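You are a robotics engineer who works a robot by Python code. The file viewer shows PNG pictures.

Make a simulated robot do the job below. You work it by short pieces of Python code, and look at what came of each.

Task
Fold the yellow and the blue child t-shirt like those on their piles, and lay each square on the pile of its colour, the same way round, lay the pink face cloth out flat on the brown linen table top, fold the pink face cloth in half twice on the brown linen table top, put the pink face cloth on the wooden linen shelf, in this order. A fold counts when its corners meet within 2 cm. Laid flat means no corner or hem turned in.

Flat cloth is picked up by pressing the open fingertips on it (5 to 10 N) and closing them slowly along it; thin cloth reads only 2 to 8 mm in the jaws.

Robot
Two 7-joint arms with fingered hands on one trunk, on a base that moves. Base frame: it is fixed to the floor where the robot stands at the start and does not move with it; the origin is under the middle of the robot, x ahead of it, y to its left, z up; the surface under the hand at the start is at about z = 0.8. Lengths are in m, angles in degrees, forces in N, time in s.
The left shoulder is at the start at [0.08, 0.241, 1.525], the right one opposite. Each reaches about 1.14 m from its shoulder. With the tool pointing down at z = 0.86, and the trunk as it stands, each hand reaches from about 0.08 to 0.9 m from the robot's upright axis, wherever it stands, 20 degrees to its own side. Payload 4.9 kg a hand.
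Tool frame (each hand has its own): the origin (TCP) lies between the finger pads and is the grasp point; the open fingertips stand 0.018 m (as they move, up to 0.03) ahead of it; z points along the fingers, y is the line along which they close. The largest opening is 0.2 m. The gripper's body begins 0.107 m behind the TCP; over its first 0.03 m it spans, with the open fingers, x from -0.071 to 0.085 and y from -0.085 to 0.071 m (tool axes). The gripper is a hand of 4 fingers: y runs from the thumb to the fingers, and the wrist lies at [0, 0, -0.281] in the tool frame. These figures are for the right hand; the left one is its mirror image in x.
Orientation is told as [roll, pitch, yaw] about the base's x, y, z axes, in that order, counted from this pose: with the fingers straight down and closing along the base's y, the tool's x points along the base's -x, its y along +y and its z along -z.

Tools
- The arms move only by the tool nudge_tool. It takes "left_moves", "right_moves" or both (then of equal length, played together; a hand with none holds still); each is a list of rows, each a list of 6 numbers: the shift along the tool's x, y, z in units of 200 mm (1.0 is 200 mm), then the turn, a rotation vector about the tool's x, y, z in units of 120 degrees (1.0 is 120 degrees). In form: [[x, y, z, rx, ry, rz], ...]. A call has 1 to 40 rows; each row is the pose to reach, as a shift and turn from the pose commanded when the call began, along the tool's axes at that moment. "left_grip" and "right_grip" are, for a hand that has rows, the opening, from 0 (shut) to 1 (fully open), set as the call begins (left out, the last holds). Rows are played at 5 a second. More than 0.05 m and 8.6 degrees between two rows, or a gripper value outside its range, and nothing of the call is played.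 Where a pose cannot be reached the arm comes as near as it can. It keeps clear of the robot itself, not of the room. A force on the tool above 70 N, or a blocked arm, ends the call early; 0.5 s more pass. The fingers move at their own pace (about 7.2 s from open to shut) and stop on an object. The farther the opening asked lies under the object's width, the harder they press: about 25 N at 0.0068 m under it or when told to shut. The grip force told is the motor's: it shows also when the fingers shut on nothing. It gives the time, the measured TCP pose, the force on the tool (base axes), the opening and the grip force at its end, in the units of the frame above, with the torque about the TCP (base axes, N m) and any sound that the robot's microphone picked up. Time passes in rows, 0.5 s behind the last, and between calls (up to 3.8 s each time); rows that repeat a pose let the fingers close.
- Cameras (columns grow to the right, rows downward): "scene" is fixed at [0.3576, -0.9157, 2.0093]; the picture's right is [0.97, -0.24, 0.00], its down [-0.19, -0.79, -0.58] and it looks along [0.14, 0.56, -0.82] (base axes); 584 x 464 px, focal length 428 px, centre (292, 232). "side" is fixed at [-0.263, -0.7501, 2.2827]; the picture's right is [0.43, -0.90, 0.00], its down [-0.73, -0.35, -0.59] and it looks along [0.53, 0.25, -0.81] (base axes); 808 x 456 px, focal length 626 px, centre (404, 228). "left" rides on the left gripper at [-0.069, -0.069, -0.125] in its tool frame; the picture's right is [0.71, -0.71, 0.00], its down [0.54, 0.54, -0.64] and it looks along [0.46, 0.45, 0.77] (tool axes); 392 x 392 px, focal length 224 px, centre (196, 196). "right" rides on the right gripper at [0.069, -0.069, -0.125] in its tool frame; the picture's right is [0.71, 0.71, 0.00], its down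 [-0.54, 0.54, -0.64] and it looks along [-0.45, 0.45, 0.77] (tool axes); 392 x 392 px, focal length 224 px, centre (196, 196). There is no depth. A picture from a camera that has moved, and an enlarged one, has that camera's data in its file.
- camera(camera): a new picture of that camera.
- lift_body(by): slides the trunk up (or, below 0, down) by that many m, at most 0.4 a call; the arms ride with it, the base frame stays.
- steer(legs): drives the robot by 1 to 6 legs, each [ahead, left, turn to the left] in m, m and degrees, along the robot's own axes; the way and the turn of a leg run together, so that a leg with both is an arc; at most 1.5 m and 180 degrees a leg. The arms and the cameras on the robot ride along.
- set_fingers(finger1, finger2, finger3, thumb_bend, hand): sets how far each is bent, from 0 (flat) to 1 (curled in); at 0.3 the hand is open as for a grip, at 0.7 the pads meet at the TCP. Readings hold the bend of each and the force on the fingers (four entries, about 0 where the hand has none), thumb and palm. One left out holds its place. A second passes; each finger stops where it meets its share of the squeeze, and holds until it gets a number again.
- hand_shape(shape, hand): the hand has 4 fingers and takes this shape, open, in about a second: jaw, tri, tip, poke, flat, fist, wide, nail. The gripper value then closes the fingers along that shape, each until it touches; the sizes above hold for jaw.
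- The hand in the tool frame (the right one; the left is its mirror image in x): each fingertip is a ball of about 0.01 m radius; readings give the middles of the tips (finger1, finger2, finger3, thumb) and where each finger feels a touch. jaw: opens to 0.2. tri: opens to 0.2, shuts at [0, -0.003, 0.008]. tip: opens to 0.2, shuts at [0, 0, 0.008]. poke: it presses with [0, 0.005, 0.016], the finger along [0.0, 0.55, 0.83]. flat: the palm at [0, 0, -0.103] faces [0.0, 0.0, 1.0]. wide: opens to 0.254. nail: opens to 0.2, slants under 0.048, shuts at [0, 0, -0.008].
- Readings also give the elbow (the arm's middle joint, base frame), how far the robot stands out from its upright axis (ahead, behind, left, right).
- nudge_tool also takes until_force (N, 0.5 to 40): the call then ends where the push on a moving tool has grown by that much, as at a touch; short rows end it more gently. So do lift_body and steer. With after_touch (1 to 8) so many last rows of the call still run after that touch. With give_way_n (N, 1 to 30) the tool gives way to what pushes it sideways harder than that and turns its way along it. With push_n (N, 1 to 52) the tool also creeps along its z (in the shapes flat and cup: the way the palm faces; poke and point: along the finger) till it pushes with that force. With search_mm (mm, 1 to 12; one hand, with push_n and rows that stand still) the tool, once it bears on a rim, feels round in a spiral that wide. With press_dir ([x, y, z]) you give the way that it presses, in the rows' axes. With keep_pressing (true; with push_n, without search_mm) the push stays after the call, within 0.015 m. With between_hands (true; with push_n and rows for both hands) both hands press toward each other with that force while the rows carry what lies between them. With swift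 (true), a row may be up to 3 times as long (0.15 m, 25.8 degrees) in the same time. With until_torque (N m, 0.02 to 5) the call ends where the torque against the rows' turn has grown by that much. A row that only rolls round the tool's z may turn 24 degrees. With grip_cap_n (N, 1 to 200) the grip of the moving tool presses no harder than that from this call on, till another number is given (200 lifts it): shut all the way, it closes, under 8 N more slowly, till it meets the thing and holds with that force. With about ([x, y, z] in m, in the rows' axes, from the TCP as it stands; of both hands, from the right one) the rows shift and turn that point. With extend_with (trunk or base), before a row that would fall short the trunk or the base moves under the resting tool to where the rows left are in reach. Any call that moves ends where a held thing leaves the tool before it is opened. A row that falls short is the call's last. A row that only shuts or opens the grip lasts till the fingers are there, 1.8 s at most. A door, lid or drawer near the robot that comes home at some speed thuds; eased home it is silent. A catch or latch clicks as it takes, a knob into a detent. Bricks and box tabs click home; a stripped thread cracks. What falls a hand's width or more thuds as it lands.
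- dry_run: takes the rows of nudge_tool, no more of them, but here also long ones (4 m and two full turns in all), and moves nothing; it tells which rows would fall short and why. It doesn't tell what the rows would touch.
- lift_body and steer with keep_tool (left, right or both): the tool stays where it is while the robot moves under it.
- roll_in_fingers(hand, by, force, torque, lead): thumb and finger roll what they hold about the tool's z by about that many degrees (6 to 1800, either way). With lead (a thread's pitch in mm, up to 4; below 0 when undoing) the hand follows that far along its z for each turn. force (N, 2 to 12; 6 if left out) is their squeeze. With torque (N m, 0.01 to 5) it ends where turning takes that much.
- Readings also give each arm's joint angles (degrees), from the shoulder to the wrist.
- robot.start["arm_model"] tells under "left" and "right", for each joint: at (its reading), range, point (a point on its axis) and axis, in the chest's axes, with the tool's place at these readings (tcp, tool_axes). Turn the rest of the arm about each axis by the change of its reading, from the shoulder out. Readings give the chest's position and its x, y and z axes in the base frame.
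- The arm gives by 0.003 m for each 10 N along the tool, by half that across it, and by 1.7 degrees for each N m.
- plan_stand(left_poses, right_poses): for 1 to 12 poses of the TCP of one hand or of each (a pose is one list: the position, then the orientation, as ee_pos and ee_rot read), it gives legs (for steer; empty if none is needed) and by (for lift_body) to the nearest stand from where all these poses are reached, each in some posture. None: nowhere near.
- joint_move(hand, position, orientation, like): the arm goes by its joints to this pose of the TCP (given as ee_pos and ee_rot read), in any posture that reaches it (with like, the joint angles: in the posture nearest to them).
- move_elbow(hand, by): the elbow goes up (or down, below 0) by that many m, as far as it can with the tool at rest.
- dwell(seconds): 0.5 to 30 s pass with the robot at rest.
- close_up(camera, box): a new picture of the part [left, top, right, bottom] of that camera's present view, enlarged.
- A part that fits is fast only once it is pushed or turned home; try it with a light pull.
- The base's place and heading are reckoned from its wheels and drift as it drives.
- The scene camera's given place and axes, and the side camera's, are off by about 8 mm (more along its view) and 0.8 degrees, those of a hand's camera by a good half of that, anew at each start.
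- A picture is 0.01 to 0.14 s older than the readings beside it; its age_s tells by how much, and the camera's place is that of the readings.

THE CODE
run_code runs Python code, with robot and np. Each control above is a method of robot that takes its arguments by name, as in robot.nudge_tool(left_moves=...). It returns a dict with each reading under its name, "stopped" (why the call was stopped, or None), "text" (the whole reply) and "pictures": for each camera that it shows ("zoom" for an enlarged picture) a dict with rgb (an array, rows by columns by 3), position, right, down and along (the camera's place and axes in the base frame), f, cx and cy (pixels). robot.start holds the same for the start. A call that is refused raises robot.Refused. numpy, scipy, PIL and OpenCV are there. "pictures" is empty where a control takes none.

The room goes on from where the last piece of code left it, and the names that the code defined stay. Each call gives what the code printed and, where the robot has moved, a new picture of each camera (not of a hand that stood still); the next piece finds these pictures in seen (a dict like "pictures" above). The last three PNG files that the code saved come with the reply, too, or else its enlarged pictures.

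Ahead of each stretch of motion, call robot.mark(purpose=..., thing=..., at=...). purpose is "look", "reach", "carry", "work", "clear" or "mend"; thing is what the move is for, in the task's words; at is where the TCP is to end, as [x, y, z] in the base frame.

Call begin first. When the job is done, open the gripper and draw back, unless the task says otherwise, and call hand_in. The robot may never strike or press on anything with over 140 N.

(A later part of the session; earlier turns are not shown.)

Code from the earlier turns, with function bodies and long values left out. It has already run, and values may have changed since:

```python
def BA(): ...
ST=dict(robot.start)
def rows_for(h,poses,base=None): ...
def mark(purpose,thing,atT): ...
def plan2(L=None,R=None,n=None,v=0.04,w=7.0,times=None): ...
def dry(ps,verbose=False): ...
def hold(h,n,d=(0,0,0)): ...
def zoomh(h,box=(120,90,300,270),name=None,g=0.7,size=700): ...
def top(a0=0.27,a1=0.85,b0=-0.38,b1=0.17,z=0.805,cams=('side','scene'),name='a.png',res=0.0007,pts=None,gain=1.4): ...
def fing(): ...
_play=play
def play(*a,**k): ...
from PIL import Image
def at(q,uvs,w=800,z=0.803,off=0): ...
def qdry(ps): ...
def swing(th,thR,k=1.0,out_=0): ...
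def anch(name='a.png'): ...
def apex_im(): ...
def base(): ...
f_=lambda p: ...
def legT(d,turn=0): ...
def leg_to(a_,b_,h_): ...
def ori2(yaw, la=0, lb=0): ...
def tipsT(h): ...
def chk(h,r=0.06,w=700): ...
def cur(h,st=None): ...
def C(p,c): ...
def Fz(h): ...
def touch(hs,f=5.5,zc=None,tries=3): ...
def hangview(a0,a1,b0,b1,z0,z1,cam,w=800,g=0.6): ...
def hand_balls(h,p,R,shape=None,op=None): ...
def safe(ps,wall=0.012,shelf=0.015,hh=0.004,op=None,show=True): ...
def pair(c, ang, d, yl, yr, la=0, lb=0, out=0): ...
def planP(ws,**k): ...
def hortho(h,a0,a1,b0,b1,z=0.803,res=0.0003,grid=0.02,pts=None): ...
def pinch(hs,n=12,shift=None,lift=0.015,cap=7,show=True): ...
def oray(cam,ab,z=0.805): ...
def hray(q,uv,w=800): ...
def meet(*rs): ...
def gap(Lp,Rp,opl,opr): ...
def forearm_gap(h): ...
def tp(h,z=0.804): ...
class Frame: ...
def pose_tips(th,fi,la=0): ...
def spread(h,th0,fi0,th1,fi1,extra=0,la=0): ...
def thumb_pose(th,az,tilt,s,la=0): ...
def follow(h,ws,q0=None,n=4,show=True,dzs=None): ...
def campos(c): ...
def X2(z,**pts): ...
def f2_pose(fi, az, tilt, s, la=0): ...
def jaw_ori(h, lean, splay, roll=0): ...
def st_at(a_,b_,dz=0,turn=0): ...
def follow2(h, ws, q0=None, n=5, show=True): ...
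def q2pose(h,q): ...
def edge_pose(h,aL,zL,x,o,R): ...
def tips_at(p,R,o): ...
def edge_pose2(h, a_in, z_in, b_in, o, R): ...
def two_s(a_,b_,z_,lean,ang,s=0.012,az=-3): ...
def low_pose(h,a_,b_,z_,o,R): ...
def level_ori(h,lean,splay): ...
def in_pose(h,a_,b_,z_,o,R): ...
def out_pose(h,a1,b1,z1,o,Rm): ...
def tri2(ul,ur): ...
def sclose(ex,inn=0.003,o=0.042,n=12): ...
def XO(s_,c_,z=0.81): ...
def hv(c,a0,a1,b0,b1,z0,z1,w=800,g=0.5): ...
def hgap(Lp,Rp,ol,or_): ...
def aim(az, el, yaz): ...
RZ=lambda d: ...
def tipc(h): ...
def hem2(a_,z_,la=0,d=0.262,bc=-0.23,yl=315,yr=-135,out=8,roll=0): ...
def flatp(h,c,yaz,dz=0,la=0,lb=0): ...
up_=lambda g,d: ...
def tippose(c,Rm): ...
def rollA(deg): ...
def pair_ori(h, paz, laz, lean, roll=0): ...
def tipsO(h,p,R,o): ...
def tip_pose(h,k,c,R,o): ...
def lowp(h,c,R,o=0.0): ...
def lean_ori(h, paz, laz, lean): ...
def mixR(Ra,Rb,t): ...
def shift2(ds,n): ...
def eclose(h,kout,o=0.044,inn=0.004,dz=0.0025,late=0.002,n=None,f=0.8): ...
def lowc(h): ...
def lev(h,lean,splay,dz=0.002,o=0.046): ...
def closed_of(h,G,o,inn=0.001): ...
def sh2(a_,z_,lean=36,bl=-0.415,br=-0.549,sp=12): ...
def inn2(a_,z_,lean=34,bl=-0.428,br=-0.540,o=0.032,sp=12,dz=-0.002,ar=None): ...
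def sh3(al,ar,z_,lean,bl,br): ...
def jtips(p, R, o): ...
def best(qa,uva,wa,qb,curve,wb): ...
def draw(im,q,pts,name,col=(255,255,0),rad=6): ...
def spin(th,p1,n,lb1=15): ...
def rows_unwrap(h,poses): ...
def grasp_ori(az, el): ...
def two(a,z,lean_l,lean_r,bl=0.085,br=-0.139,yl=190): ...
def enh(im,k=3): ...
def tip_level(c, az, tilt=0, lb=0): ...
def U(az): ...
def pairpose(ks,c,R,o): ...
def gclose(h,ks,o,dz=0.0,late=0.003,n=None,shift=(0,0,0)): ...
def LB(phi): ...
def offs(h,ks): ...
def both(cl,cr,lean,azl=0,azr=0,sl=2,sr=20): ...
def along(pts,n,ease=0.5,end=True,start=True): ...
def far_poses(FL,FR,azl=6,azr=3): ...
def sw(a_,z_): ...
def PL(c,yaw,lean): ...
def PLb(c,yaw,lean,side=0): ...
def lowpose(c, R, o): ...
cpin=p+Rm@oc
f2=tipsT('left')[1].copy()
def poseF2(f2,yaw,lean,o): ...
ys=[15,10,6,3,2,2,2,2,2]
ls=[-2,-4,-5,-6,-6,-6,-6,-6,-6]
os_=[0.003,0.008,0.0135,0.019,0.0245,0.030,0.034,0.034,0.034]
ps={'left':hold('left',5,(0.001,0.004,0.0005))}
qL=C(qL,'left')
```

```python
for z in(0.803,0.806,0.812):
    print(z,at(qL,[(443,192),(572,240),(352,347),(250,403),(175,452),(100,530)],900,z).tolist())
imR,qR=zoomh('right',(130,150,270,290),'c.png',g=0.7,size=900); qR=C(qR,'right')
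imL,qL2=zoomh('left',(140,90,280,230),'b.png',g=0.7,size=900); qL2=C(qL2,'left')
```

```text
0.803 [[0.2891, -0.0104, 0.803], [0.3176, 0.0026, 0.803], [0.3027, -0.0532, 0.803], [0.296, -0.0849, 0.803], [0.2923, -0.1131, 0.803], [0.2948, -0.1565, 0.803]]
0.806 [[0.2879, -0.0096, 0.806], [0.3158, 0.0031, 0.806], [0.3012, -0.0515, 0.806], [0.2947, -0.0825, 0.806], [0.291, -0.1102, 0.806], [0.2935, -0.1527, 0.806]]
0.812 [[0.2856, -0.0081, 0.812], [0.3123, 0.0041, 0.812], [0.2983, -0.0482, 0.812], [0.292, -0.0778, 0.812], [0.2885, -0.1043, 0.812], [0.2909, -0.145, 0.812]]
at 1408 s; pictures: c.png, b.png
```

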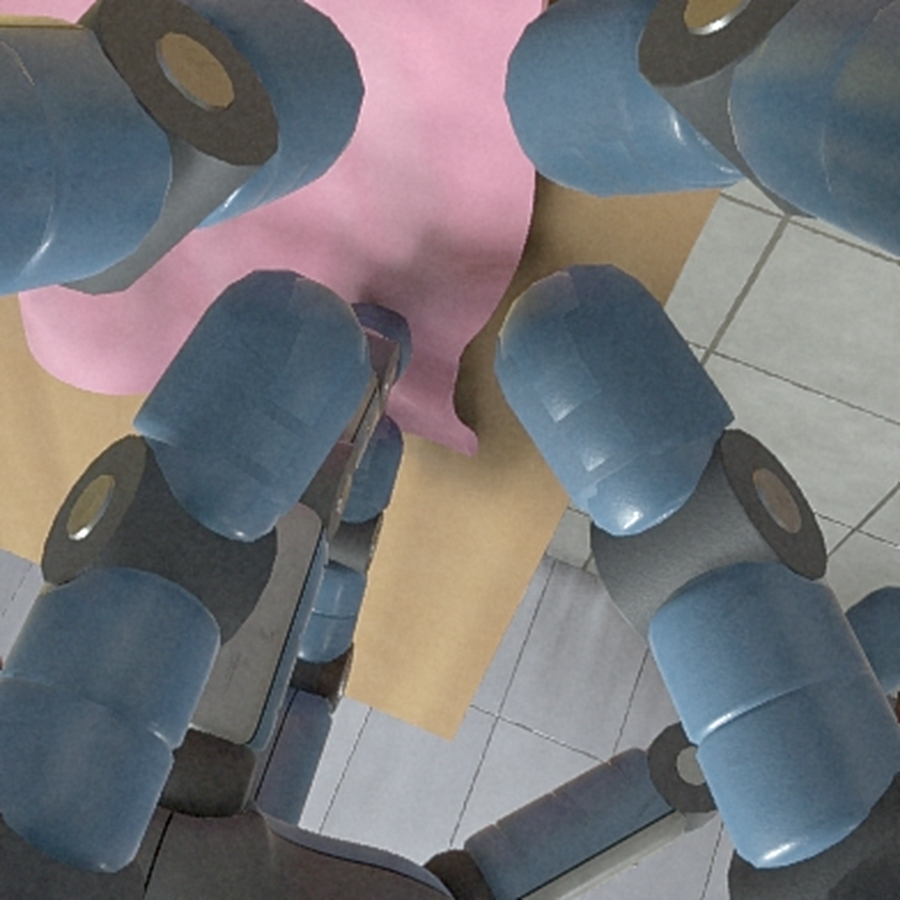

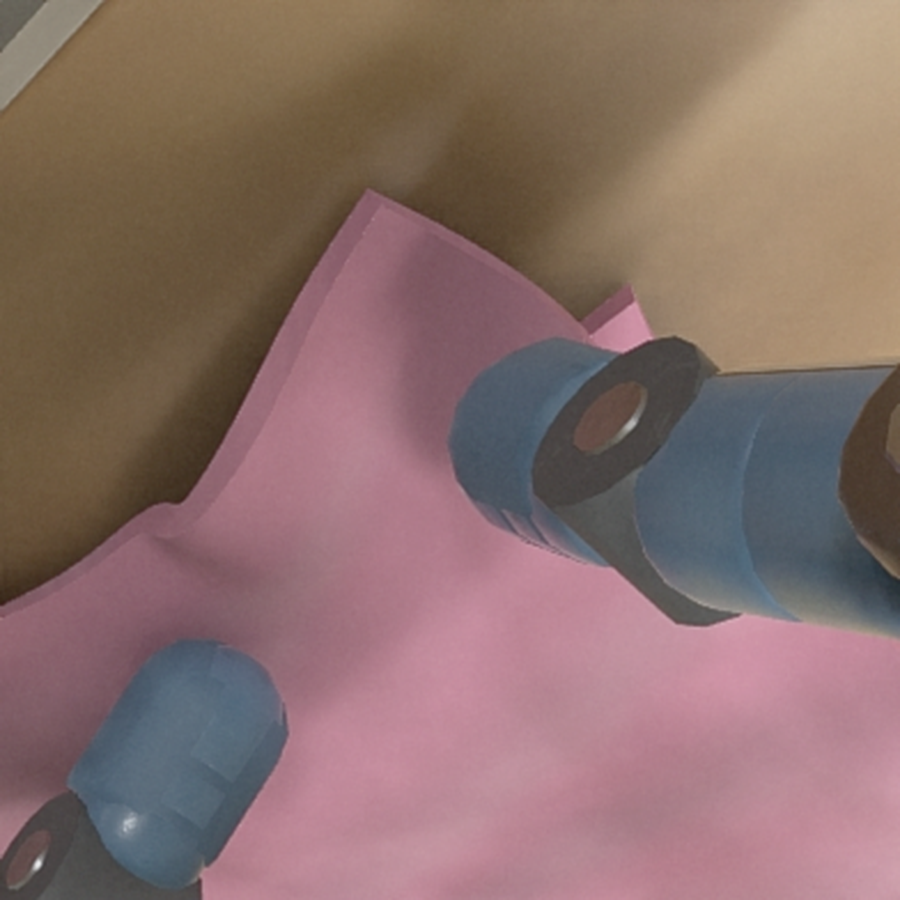

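```python
t3=np.array([0.146,0,-0.013])
def pinL(c,yaw,lean=0):
    R=RZ(yaw)@ori2(180,lean,0); return (np.array(c,float)-R@t3,R)
def pairR(c,o,lb,yaw=0):
    R=RZ(yaw)@LB(lb)@lean_ori('right',90,-90,0); return lowpose(c,R,o)
oS=0.114
for yaw in(-40,-50,-60):
  for lean in (0,8,14):
    Lp=pinL((0.324,0.0,0.813),yaw,lean)
    tl=np.array([Lp[0]+Lp[1]@np.array(t) for t in ST['left_fingertips']])
    print(yaw,lean,'pinch tips',tl[[1,3]].round(3).tolist(),[[round(hgap(Lp,pairR((a,-0.072,0.815),oS,lb),0.036,oS),3) for a in(0.297,0.32,0.35,0.39,0.43)] for lb in(-12,12)])
print(tips_at(*pairR((0.297,-0.072,0.815),oS,-12),oS).round(3))
print(dry({'left':plan2(L=[(cur('left')[0]+[0,0,0.03],cur('left')[1]),pinL((0.324,0.0,0.84),-50,8),pinL((0.324,0.0,0.813),-50,8)])['left']}))
print(dry({'right':plan2(R=[pairR((0.297,-0.072,0.84),oS,-12),pairR((0.297,-0.072,0.815),oS,-12),pairR((0.44,-0.072,0.815),oS,-12)])['right']}))
```

```text
-40 0 pinch tips [[0.194, 0.073, 0.791], [0.23, 0.115, 0.792]] [[np.float64(-0.004), np.float64(-0.0), np.float64(0.017), np.float64(0.007), np.float64(0.009)], [np.float64(0.013), np.float64(-0.002), np.float64(0.001), np.float64(0.031), np.float64(0.065)]]
-40 8 pinch tips [[0.193, 0.074, 0.811], [0.229, 0.116, 0.812]] [[np.float64(-0.007), np.float64(-0.002), np.float64(0.018), np.float64(0.005), np.float64(0.004)], [np.float64(0.014), np.float64(-0.003), np.float64(-0.004), np.float64(0.026), np.float64(0.063)]]
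-40 14 pinch tips [[0.194, 0.073, 0.827], [0.229, 0.116, 0.828]] [[np.float64(-0.009), np.float64(-0.004), np.float64(0.018), np.float64(0.002), np.float64(0.0)], [np.float64(0.015), np.float64(-0.003), np.float64(-0.007), np.float64(0.022), np.float64(0.06)]]
-50 0 pinch tips [[0.209, 0.094, 0.791], [0.251, 0.13, 0.792]] [[np.float64(-0.003), np.float64(-0.0), np.float64(0.017), np.float64(0.01), np.float64(0.01)], [np.float64(0.015), np.float64(-0.001), np.float64(0.001), np.float64(0.029), np.float64(0.065)]]
-50 8 pinch tips [[0.208, 0.095, 0.811], [0.25, 0.131, 0.812]] [[np.float64(-0.005), np.float64(-0.002), np.float64(0.018), np.float64(0.009), np.float64(0.005)], [np.float64(0.015), np.float64(-0.002), np.float64(-0.003), np.float64(0.025), np.float64(0.062)]]
-50 14 pinch tips [[0.208, 0.095, 0.827], [0.251, 0.13, 0.828]] [[np.float64(-0.009), np.float64(-0.004), np.float64(0.018), np.float64(0.006), np.float64(0.001)], [np.float64(0.015), np.float64(-0.002), np.float64(-0.007), np.float64(0.021), np.float64(0.059)]]
-60 0 pinch tips [[0.227, 0.113, 0.791], [0.275, 0.14, 0.792]] [[np.float64(-0.002), np.float64(-0.0), np.float64(0.017), np.float64(0.013), np.float64(0.01)], [np.float64(0.017), np.float64(0.0), np.float64(0.001), np.float64(0.028), np.float64(0.064)]]
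-60 8 pinch tips [[0.226, 0.114, 0.811], [0.274, 0.142, 0.812]] [[np.float64(-0.004), np.float64(-0.002), np.float64(0.018), np.float64(0.011), np.float64(0.005)], [np.float64(0.016), np.float64(-0.001), np.float64(-0.002), np.float64(0.024), np.float64(0.061)]]
-60 14 pinch tips [[0.227, 0.114, 0.827], [0.275, 0.141, 0.828]] [[np.float64(-0.008), np.float64(-0.004), np.float64(0.018), np.float64(0.01), np.float64(0.001)], [np.float64(0.016), np.float64(-0.001), np.float64(-0.006), np.float64(0.02), np.float64(0.058)]]
[[ 0.204 -0.119  0.835]
 [ 0.204 -0.025  0.835]
 [ 0.297 -0.025  0.815]
 [ 0.297 -0.119  0.815]]
True
DRY right hand would fall short: row 5, 6, 7, 8, 9, 10, 11, 12 (row 5: the arm would meet the other arm; short by 0.016 m and 4.0 degrees; another posture of the arm reaches the last pose; with extend_with the robot looks for a place from which the rows are in reach)
right fingertips at the last pose, as now bent (base frame): [[0.343, -0.182, 0.828], [0.351, -0.148, 0.828], [0.384, -0.154, 0.821], [0.377, -0.189, 0.821]]
False
at 1408 s; pictures: scene, side
```

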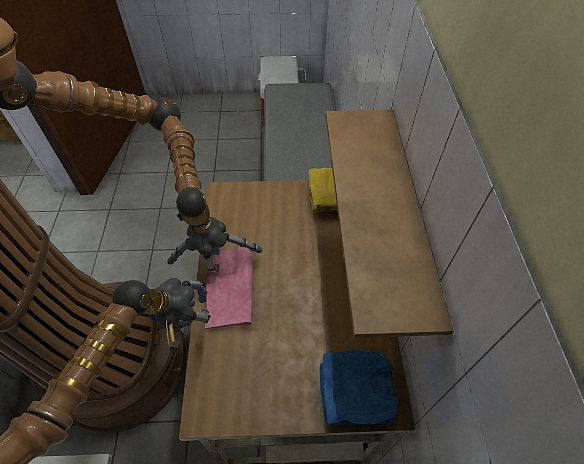

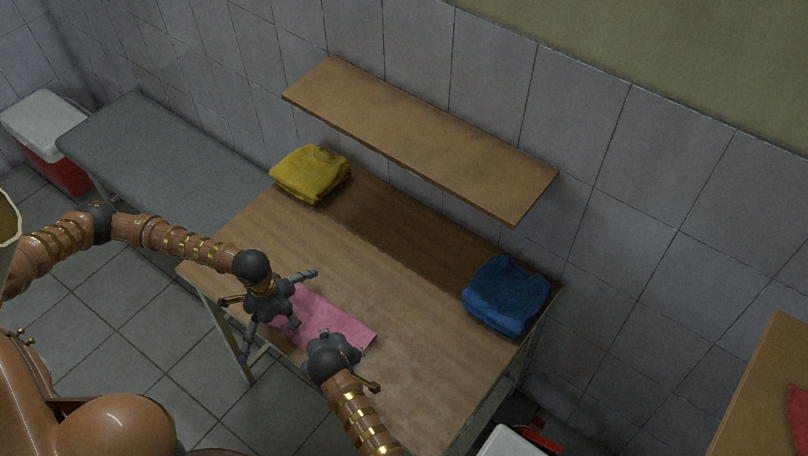

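```python
p,Rm=cur('left')
tg=pinL((0.323,0.002,0.835),-42,4)
mark('mend','pink face cloth',tg[0])
ps=plan2(L=[(p+[0,0.003,0.022],Rm),(p+[-0.04,0.06,0.035],RZ(-18)@ori2(180,0,0)),tg],v=0.03,w=6)
safe(ps); 
P3=np.array([q[0]+q[1]@t3 for q in ps['left']]); print(P3.round(3).tolist())
print(np.array([q[0] for q in ps['left']]).round(3).tolist())
```

```text
left 10 rows; wall gap 0.398 shelf gap 0.337 zmin 0.814
hand-hand gap 0.082
[[0.465, -0.034, 0.871], [0.464, -0.036, 0.876], [0.456, -0.037, 0.877], [0.44, -0.032, 0.877], [0.421, -0.027, 0.874], [0.402, -0.023, 0.869], [0.38, -0.017, 0.862], [0.358, -0.01, 0.852], [0.338, -0.003, 0.843], [0.323, 0.002, 0.835]]
[[0.321, -0.04, 0.844], [0.319, -0.034, 0.851], [0.311, -0.022, 0.856], [0.297, -0.003, 0.859], [0.282, 0.017, 0.86], [0.268, 0.036, 0.859], [0.252, 0.055, 0.853], [0.237, 0.073, 0.846], [0.224, 0.088, 0.839], [0.214, 0.1, 0.832]]
at 1408 s; pictures: none, as the robot has not moved
```

```python
_play(ps); print(tipsT('left').round(4))
qs=top(0.24,0.48,-0.33,0.05,z=0.805,res=0.0005)
imL,qL=zoomh('left',(0,0,392,392),'b.png',g=0.7,size=900); qL=C(qL,'left')
imR,qR=zoomh('right',(130,150,270,290),'c.png',g=0.7,size=900); qR=C(qR,'right')
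```

```text
t 1410.1 stopped None {}
  left [0.2146 0.1006 0.8314] z [-0.05  0.05 -1.  ] y [-0.67 -0.74 -0.01] F [-0.1  0.8  0.9] w 0.0356 gf 0.1 q [  58   68 -117  129   58  -88  -54] el [0.1  0.46 1.18]
  right [ 0.2889 -0.2584  0.9043] z [ 0.32  0.34 -0.88] y [-0.8   0.6  -0.06] F [-2.1 -0.   0.6] w 0.0301 gf 0.1 q [  73   74 -117  136   47  -58  -71] el [ 0.01 -0.74  1.22]
[[0.1071 0.196  0.8547]
 [0.1961 0.0804 0.823 ]
 [0.3239 0.003  0.8342]
 [0.2328 0.1217 0.8235]]
at 1410 s; pictures: scene, left, side, a.png, b.png, c.png
```

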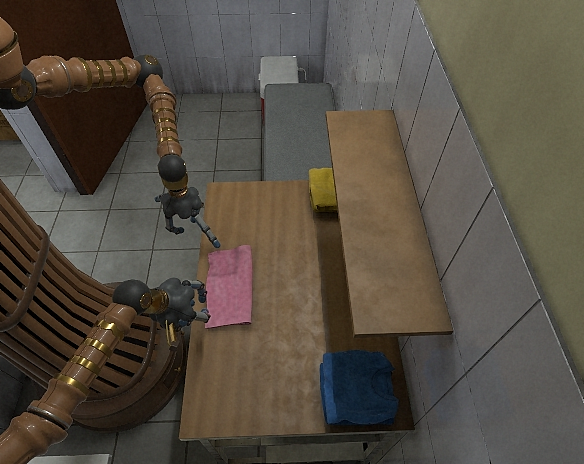

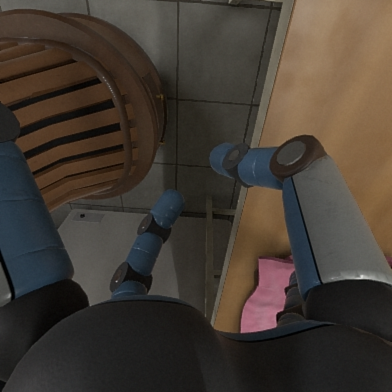

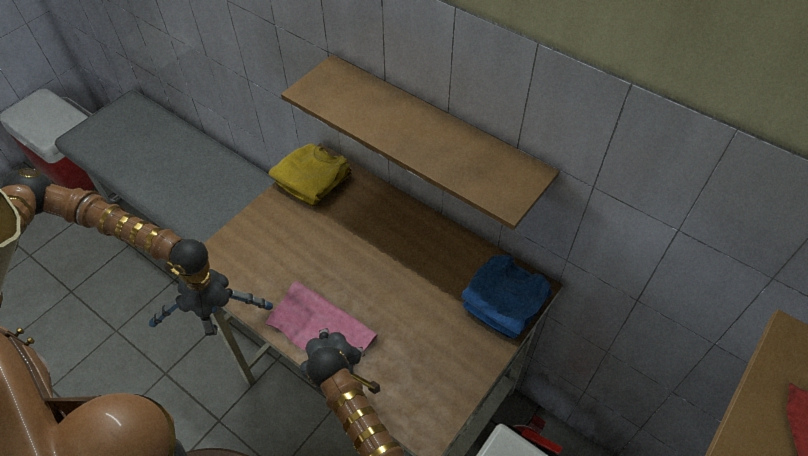

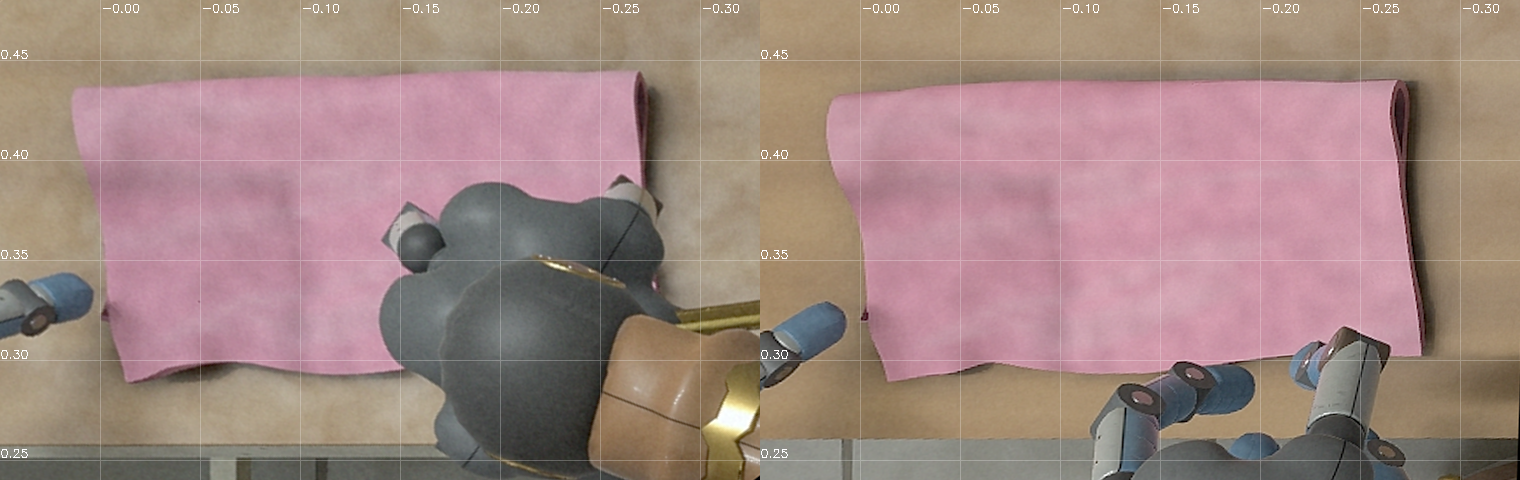

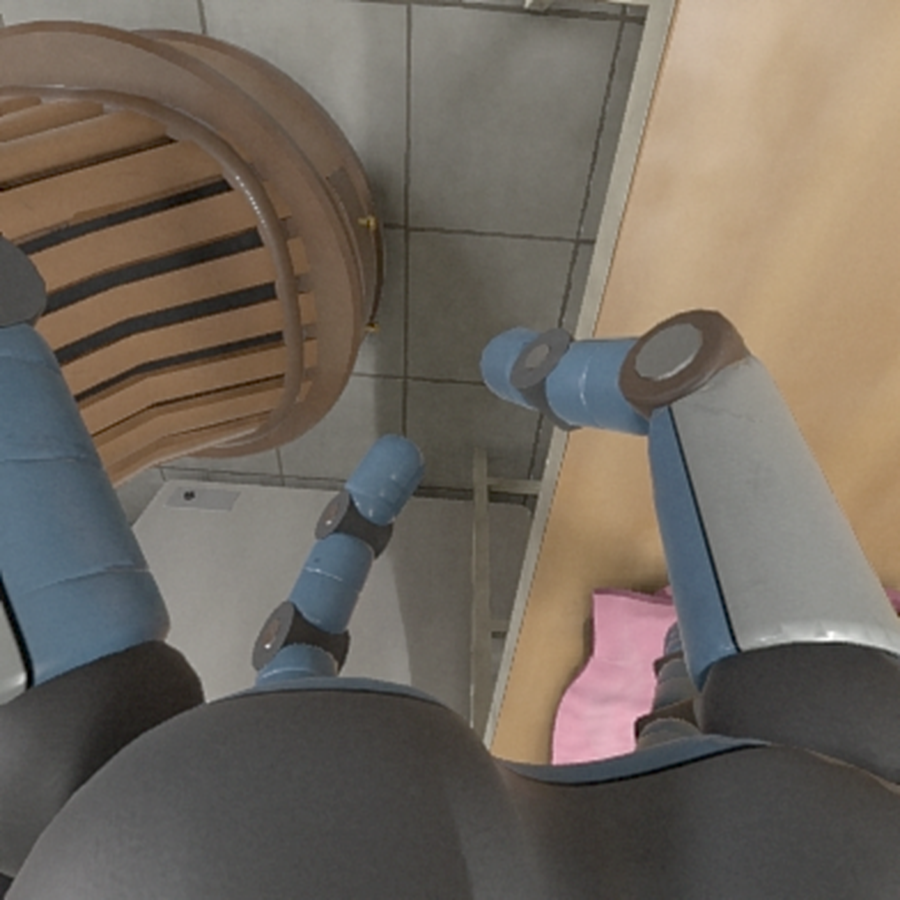

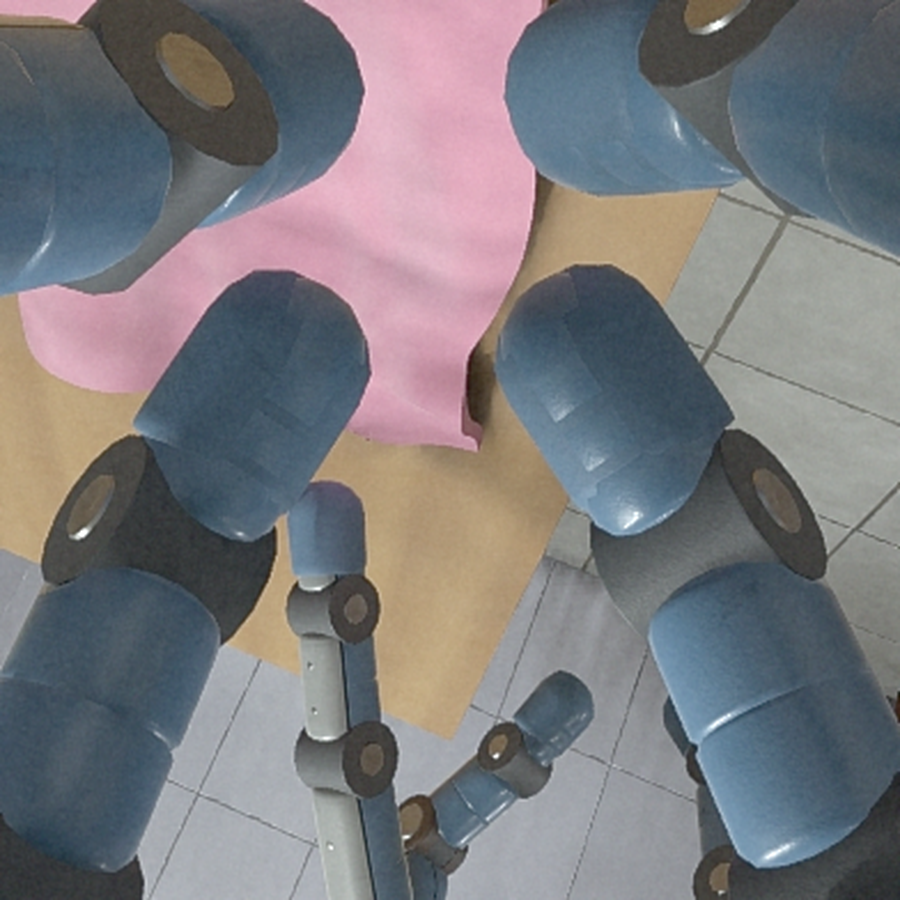

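```python
imL,qL=zoomh('left',(230,220,392,340),'b.png',g=0.7,size=900); qL=C(qL,'left')
for bc,lb in[(-0.074,-12),(-0.078,-12),(-0.084,-12),(-0.074,12),(-0.078,12),(-0.084,12)]:
    ps=plan2(R=[pairR((0.297,bc-0.03,0.86),oS,lb),pairR((0.297,bc,0.835),oS,lb),pairR((0.297,bc,0.815),oS,lb),pairR((0.44,bc,0.82),oS,lb)],v=0.02)
    r=robot.dry_run(right_moves=rows_for('right',ps['right']))
    print(bc,lb,len(ps['right']),r['text'][:200].replace('\n',' | '))
```

```text
-0.074 -12 22 every row is in reach | right fingertips at the last pose, as now bent (base frame): [[0.342, -0.184, 0.833], [0.35, -0.15, 0.833], [0.383, -0.157, 0.826], [0.376, -0.191, 0.826]]
-0.078 -12 22 every row is in reach | right fingertips at the last pose, as now bent (base frame): [[0.341, -0.188, 0.833], [0.349, -0.154, 0.833], [0.383, -0.161, 0.826], [0.375, -0.195, 0.826]]
-0.084 -12 22 every row is in reach | right fingertips at the last pose, as now bent (base frame): [[0.34, -0.194, 0.833], [0.348, -0.16, 0.833], [0.381, -0.167, 0.826], [0.374, -0.201, 0.826]]
-0.074 12 23 every row is in reach | right fingertips at the last pose, as now bent (base frame): [[0.433, -0.203, 0.826], [0.441, -0.17, 0.826], [0.474, -0.176, 0.833], [0.467, -0.21, 0.833]]
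-0.078 12 22 every row is in reach | right fingertips at the last pose, as now bent (base frame): [[0.432, -0.207, 0.826], [0.44, -0.173, 0.826], [0.473, -0.18, 0.833], [0.466, -0.214, 0.833]]
-0.084 12 22 every row is in reach | right fingertips at the last pose, as now bent (base frame): [[0.431, -0.213, 0.826], [0.439, -0.179, 0.826], [0.472, -0.186, 0.833], [0.465, -0.22, 0.833]]
at 1410 s; pictures: scene, side, b.png
```

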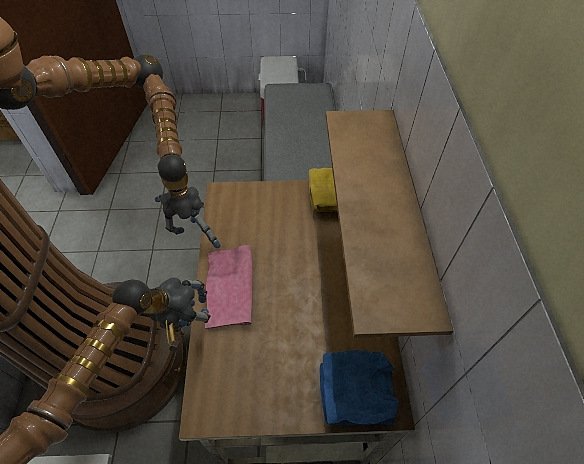

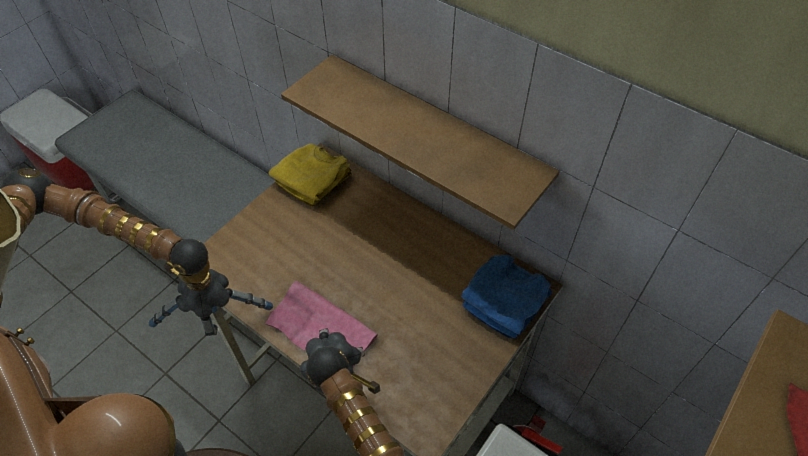

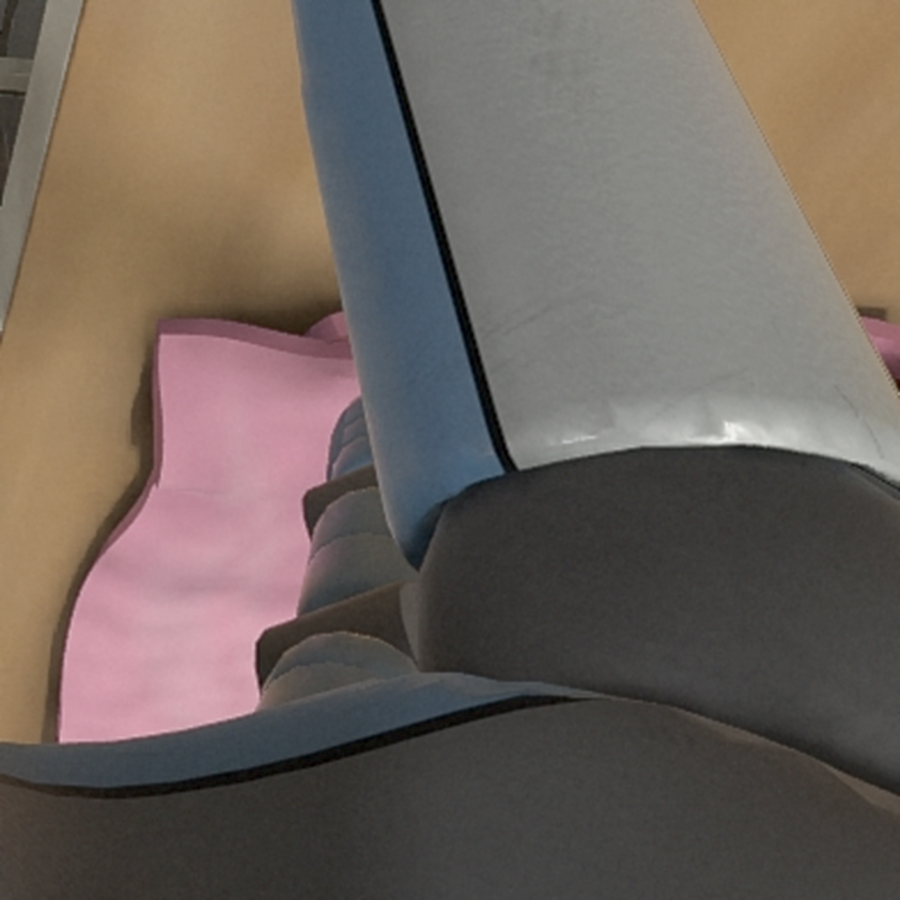

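```python
print(at(qL,[(335,313),(305,333)],900,0.803).tolist(), at(qL,[(340,357),(300,354),(160,335)],900,0.807).tolist(), at(qL,[(160,335)],900,0.804))
print(meet(hray(qL,(160,335),900),hray(qR,(478,448),900)))
q=qs['side']; im,qz=hangview(0.27,0.37,-0.06,0.03,0.8,0.83,'side',800,0.6); Image.fromarray(im).save('a.png')
```

```text
[[0.3216, 0.001, 0.803], [0.3176, -0.0058, 0.803]] [[0.3241, -0.0074, 0.807], [0.316, -0.0074, 0.807], [0.2873, -0.0045, 0.807]] [[ 0.2887 -0.0083  0.804 ]]
(array([ 0.2896, -0.0082,  0.8043]), [0.0009, 0.0009])
at 1410 s; pictures: a.png
```

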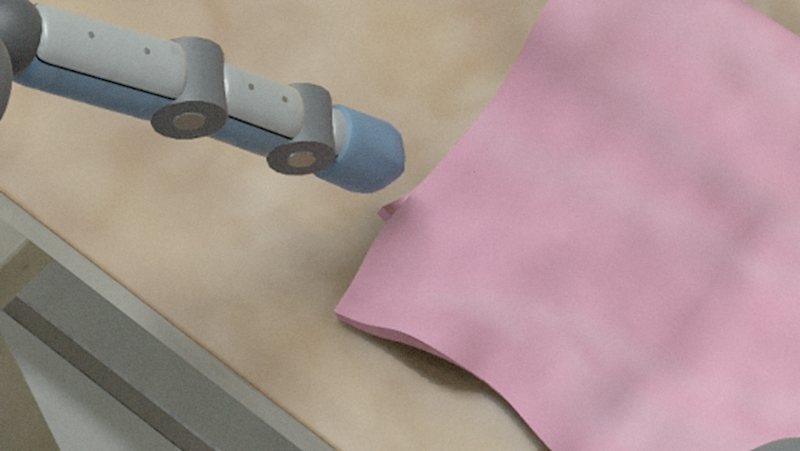

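```python
for yaw,lean in[(-42,0),(-42,4),(-52,5)]:
  Lp=pinL((0.327,0.002,0.8125),yaw,lean)
  for o in(0.114,0.14,0.16):
    sp=(o/2+0.01)*2**0.5
    print(yaw,lean,o,round(sp,3),[[float(round(hgap(Lp,pairR((a,-0.029-sp/2-(0.003 if a>0.3 else 0),0.815),o,lb),0.036,o),3)) for a in(0.299,0.312,0.325,0.35,0.39,0.43)] for lb in(-8,8,18)])
```

```text
-42 0 0.114 0.095 [[0.003, 0.004, 0.008, 0.022, 0.017, 0.011], [0.017, 0.011, 0.005, 0.008, 0.035, 0.068], [0.019, 0.013, 0.006, 0.005, 0.026, 0.059]]
-42 0 0.14 0.113 [[0.006, 0.006, 0.009, 0.022, 0.029, 0.013], [0.017, 0.012, 0.007, 0.011, 0.039, 0.074], [0.019, 0.013, 0.007, 0.009, 0.033, 0.065]]
-42 0 0.16 0.127 [[0.008, 0.008, 0.01, 0.022, 0.038, 0.017], [0.017, 0.013, 0.009, 0.014, 0.043, 0.079], [0.019, 0.014, 0.009, 0.012, 0.038, 0.07]]
-42 4 0.114 0.095 [[0.002, 0.003, 0.007, 0.023, 0.017, 0.01], [0.017, 0.011, 0.005, 0.007, 0.033, 0.067], [0.02, 0.012, 0.005, 0.003, 0.025, 0.058]]
-42 4 0.14 0.113 [[0.005, 0.006, 0.008, 0.023, 0.028, 0.011], [0.017, 0.012, 0.007, 0.01, 0.038, 0.073], [0.019, 0.013, 0.007, 0.008, 0.031, 0.064]]
-42 4 0.16 0.127 [[0.008, 0.008, 0.009, 0.023, 0.036, 0.015], [0.017, 0.012, 0.008, 0.013, 0.042, 0.078], [0.019, 0.014, 0.008, 0.011, 0.037, 0.069]]
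-52 5 0.114 0.095 [[0.003, 0.004, 0.007, 0.023, 0.019, 0.01], [0.019, 0.012, 0.006, 0.007, 0.031, 0.066], [0.021, 0.014, 0.006, 0.004, 0.023, 0.057]]
-52 5 0.14 0.113 [[0.006, 0.006, 0.008, 0.023, 0.032, 0.013], [0.019, 0.013, 0.007, 0.01, 0.038, 0.072], [0.021, 0.014, 0.008, 0.009, 0.03, 0.063]]
-52 5 0.16 0.127 [[0.009, 0.008, 0.01, 0.023, 0.042, 0.018], [0.019, 0.013, 0.009, 0.013, 0.041, 0.077], [0.021, 0.015, 0.009, 0.011, 0.036, 0.068]]
at 1410 s; pictures: none, as the robot has not moved
```

```python
oS=0.14
tR=pairR((0.299,-0.0855,0.830),oS,-10)
tL=pinL((0.327,0.002,0.8145),-42,4)
mark('mend','pink face cloth',tR[0])
ps=plan2(L=[pinL((0.327,0.003,0.826),-42,4),tL],R=[pairR((0.30,-0.16,0.875),oS,2),pairR((0.299,-0.10,0.85),oS,-8),tR],n=18)
safe(ps,op=None)
print([round(float(hgap(l,r,0.036,min(oS,0.03+0.0056*(i+1)))),3) for i,(l,r) in enumerate(zip(ps['left'],ps['right']))])
_play(ps,rg_=oS/0.2); print(tipsT('left').round(4)); print(tipsT('right').round(4))
qs=top(0.24,0.48,-0.33,0.05,z=0.805,res=0.0005)
imR,qR=zoomh('right',(0,0,392,392),'c.png',g=0.7,size=900); qR=C(qR,'right')
imL,qL=zoomh('left',(230,200,392,340),'b.png',g=0.7,size=900); qL=C(qL,'left')
```

```text
left 18 rows; wall gap 0.536 shelf gap 0.405 zmin 0.794
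right 18 rows; wall gap 0.453 shelf gap 0.284 zmin 0.827
hand-hand gap 0.032
[0.214, 0.205, 0.195, 0.18, 0.166, 0.151, 0.136, 0.121, 0.106, 0.095, 0.089, 0.082, 0.064, 0.052, 0.041, 0.032, 0.02, 0.01]
t 1414.8 stopped None {}
  left [0.2179 0.1003 0.8118] z [-0.05  0.05 -1.  ] y [-0.67 -0.75 -0.  ] F [-0.2  0.2  0.5] w 0.0356 gf 0.0 q [  57   67 -118  127   56  -86  -55] el [0.1  0.46 1.17]
  right [ 0.2446 -0.0861  0.8471] z [-0.17 -0.01 -0.99] y [-0.7   0.71  0.12] F [-1.9 -0.9  1.4] w 0.1388 gf 0.2 q [  29   67 -105  112   73  -86  -48] el [ 0.23 -0.51  1.18]
[[0.1103 0.1955 0.8351]
 [0.1995 0.0801 0.8034]
 [0.3274 0.0029 0.8146]
 [0.2361 0.1214 0.8038]]
[[ 0.1886 -0.1417  0.8489]
 [ 0.1882 -0.0301  0.8478]
 [ 0.2986 -0.0301  0.8292]
 [ 0.2987 -0.1421  0.8301]]
at 1415 s; pictures: scene, right, left, side, a.png, c.png, b.png
```

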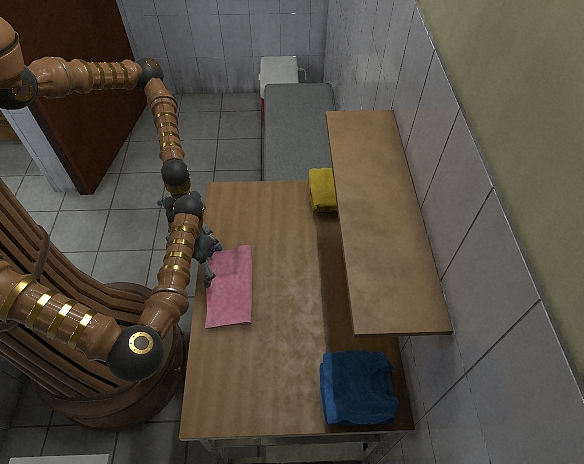

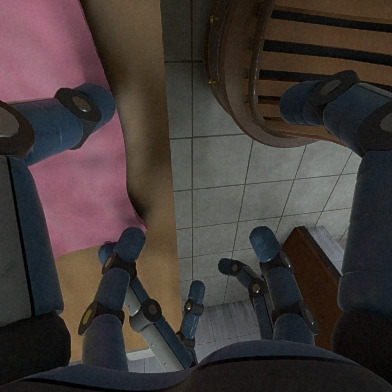

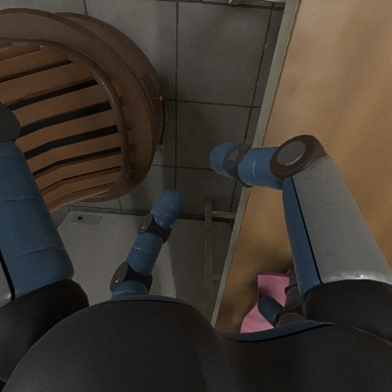

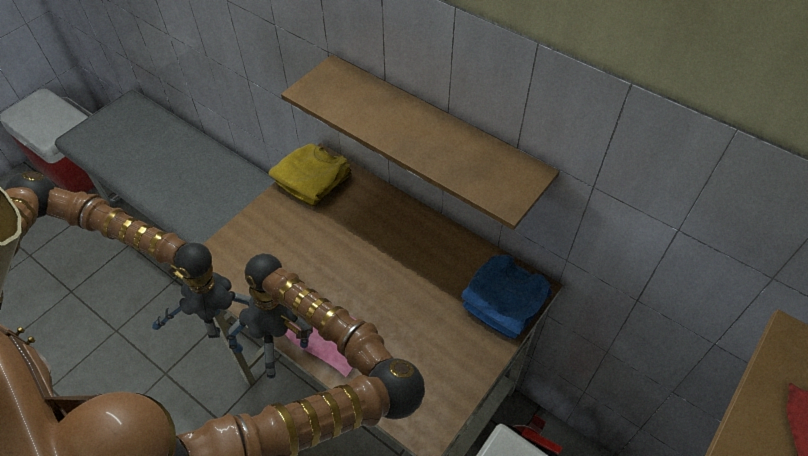

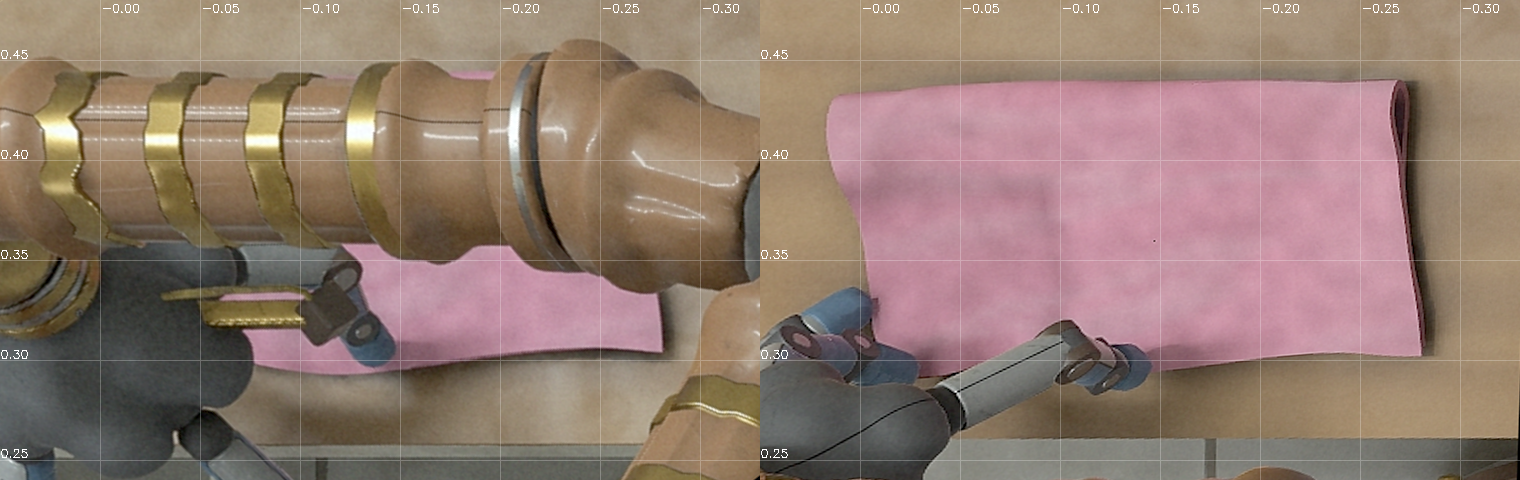

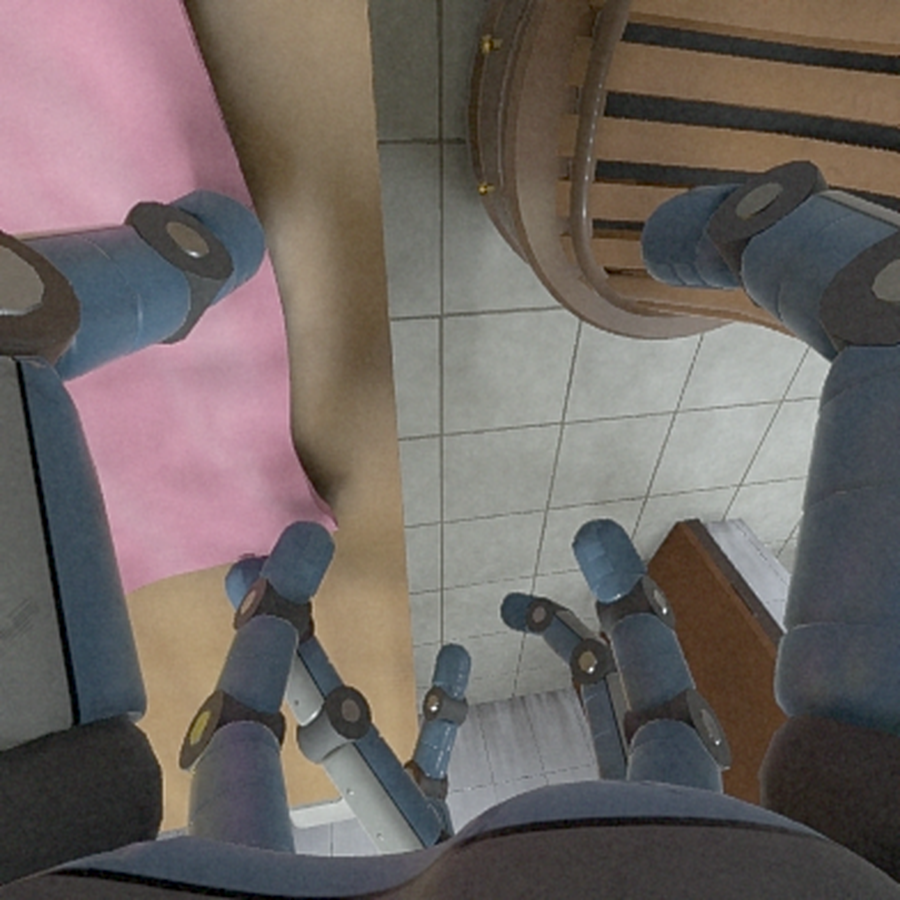

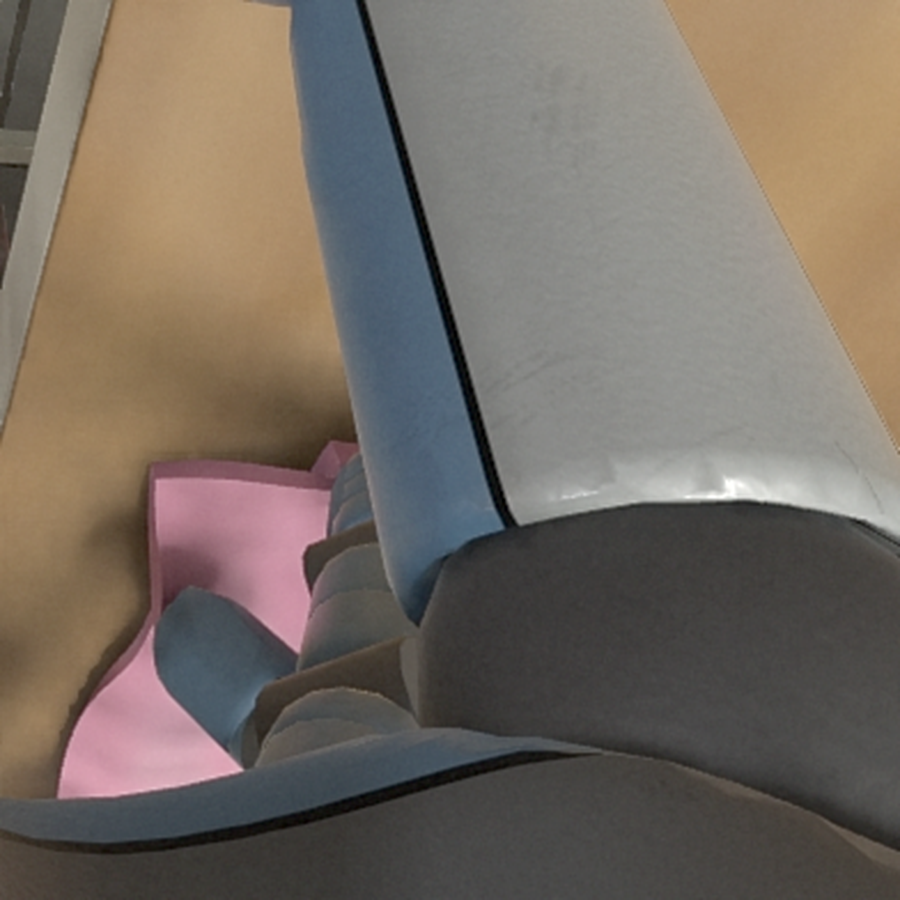

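```python
F0l,F0r=Fz('left'),Fz('right')
ps=plan2(L=[pinL((0.327,0.0015,0.8108),-42,4)],R=[pairR((0.2995,-0.0845,0.8118),oS,-10)],n=6)
_play(ps); print(Fz('left')-F0l,Fz('right')-F0r); print(tipsT('left')[2].round(4)); print(tipsT('right')[2:].round(4))
qs=top(0.24,0.48,-0.33,0.05,z=0.805,res=0.0005,cams=('scene',))
imR,qR=zoomh('right',(0,60,200,300),'c.png',g=0.7,size=750); qR=C(qR,'right')
imL,qL=zoomh('left',(230,200,392,340),'b.png',g=0.7,size=900); qL=C(qL,'left')
```

```text
t 1416.6 stopped None {}
  left [0.2183 0.0985 0.8087] z [-0.05  0.04 -1.  ] y [-0.67 -0.74  0.  ] F [-0.5  1.9  1.6] w 0.0356 gf 0.0 q [  57   67 -118  126   57  -86  -55] el [0.1  0.46 1.17]
  right [ 0.2447 -0.0842  0.8309] z [-0.17  0.   -0.99] y [-0.7   0.71  0.12] F [-2.5 -1.4  5.7] w 0.1388 gf 0.0 q [  29   66 -106  111   71  -85  -49] el [ 0.22 -0.51  1.17]
1.1 4.300000000000001
[ 0.3266 -0.0003  0.8121]
[[ 0.2989 -0.0283  0.8135]
 [ 0.2988 -0.1402  0.8137]]
at 1417 s; pictures: scene, right, left, side, a.png, c.png, b.png
```

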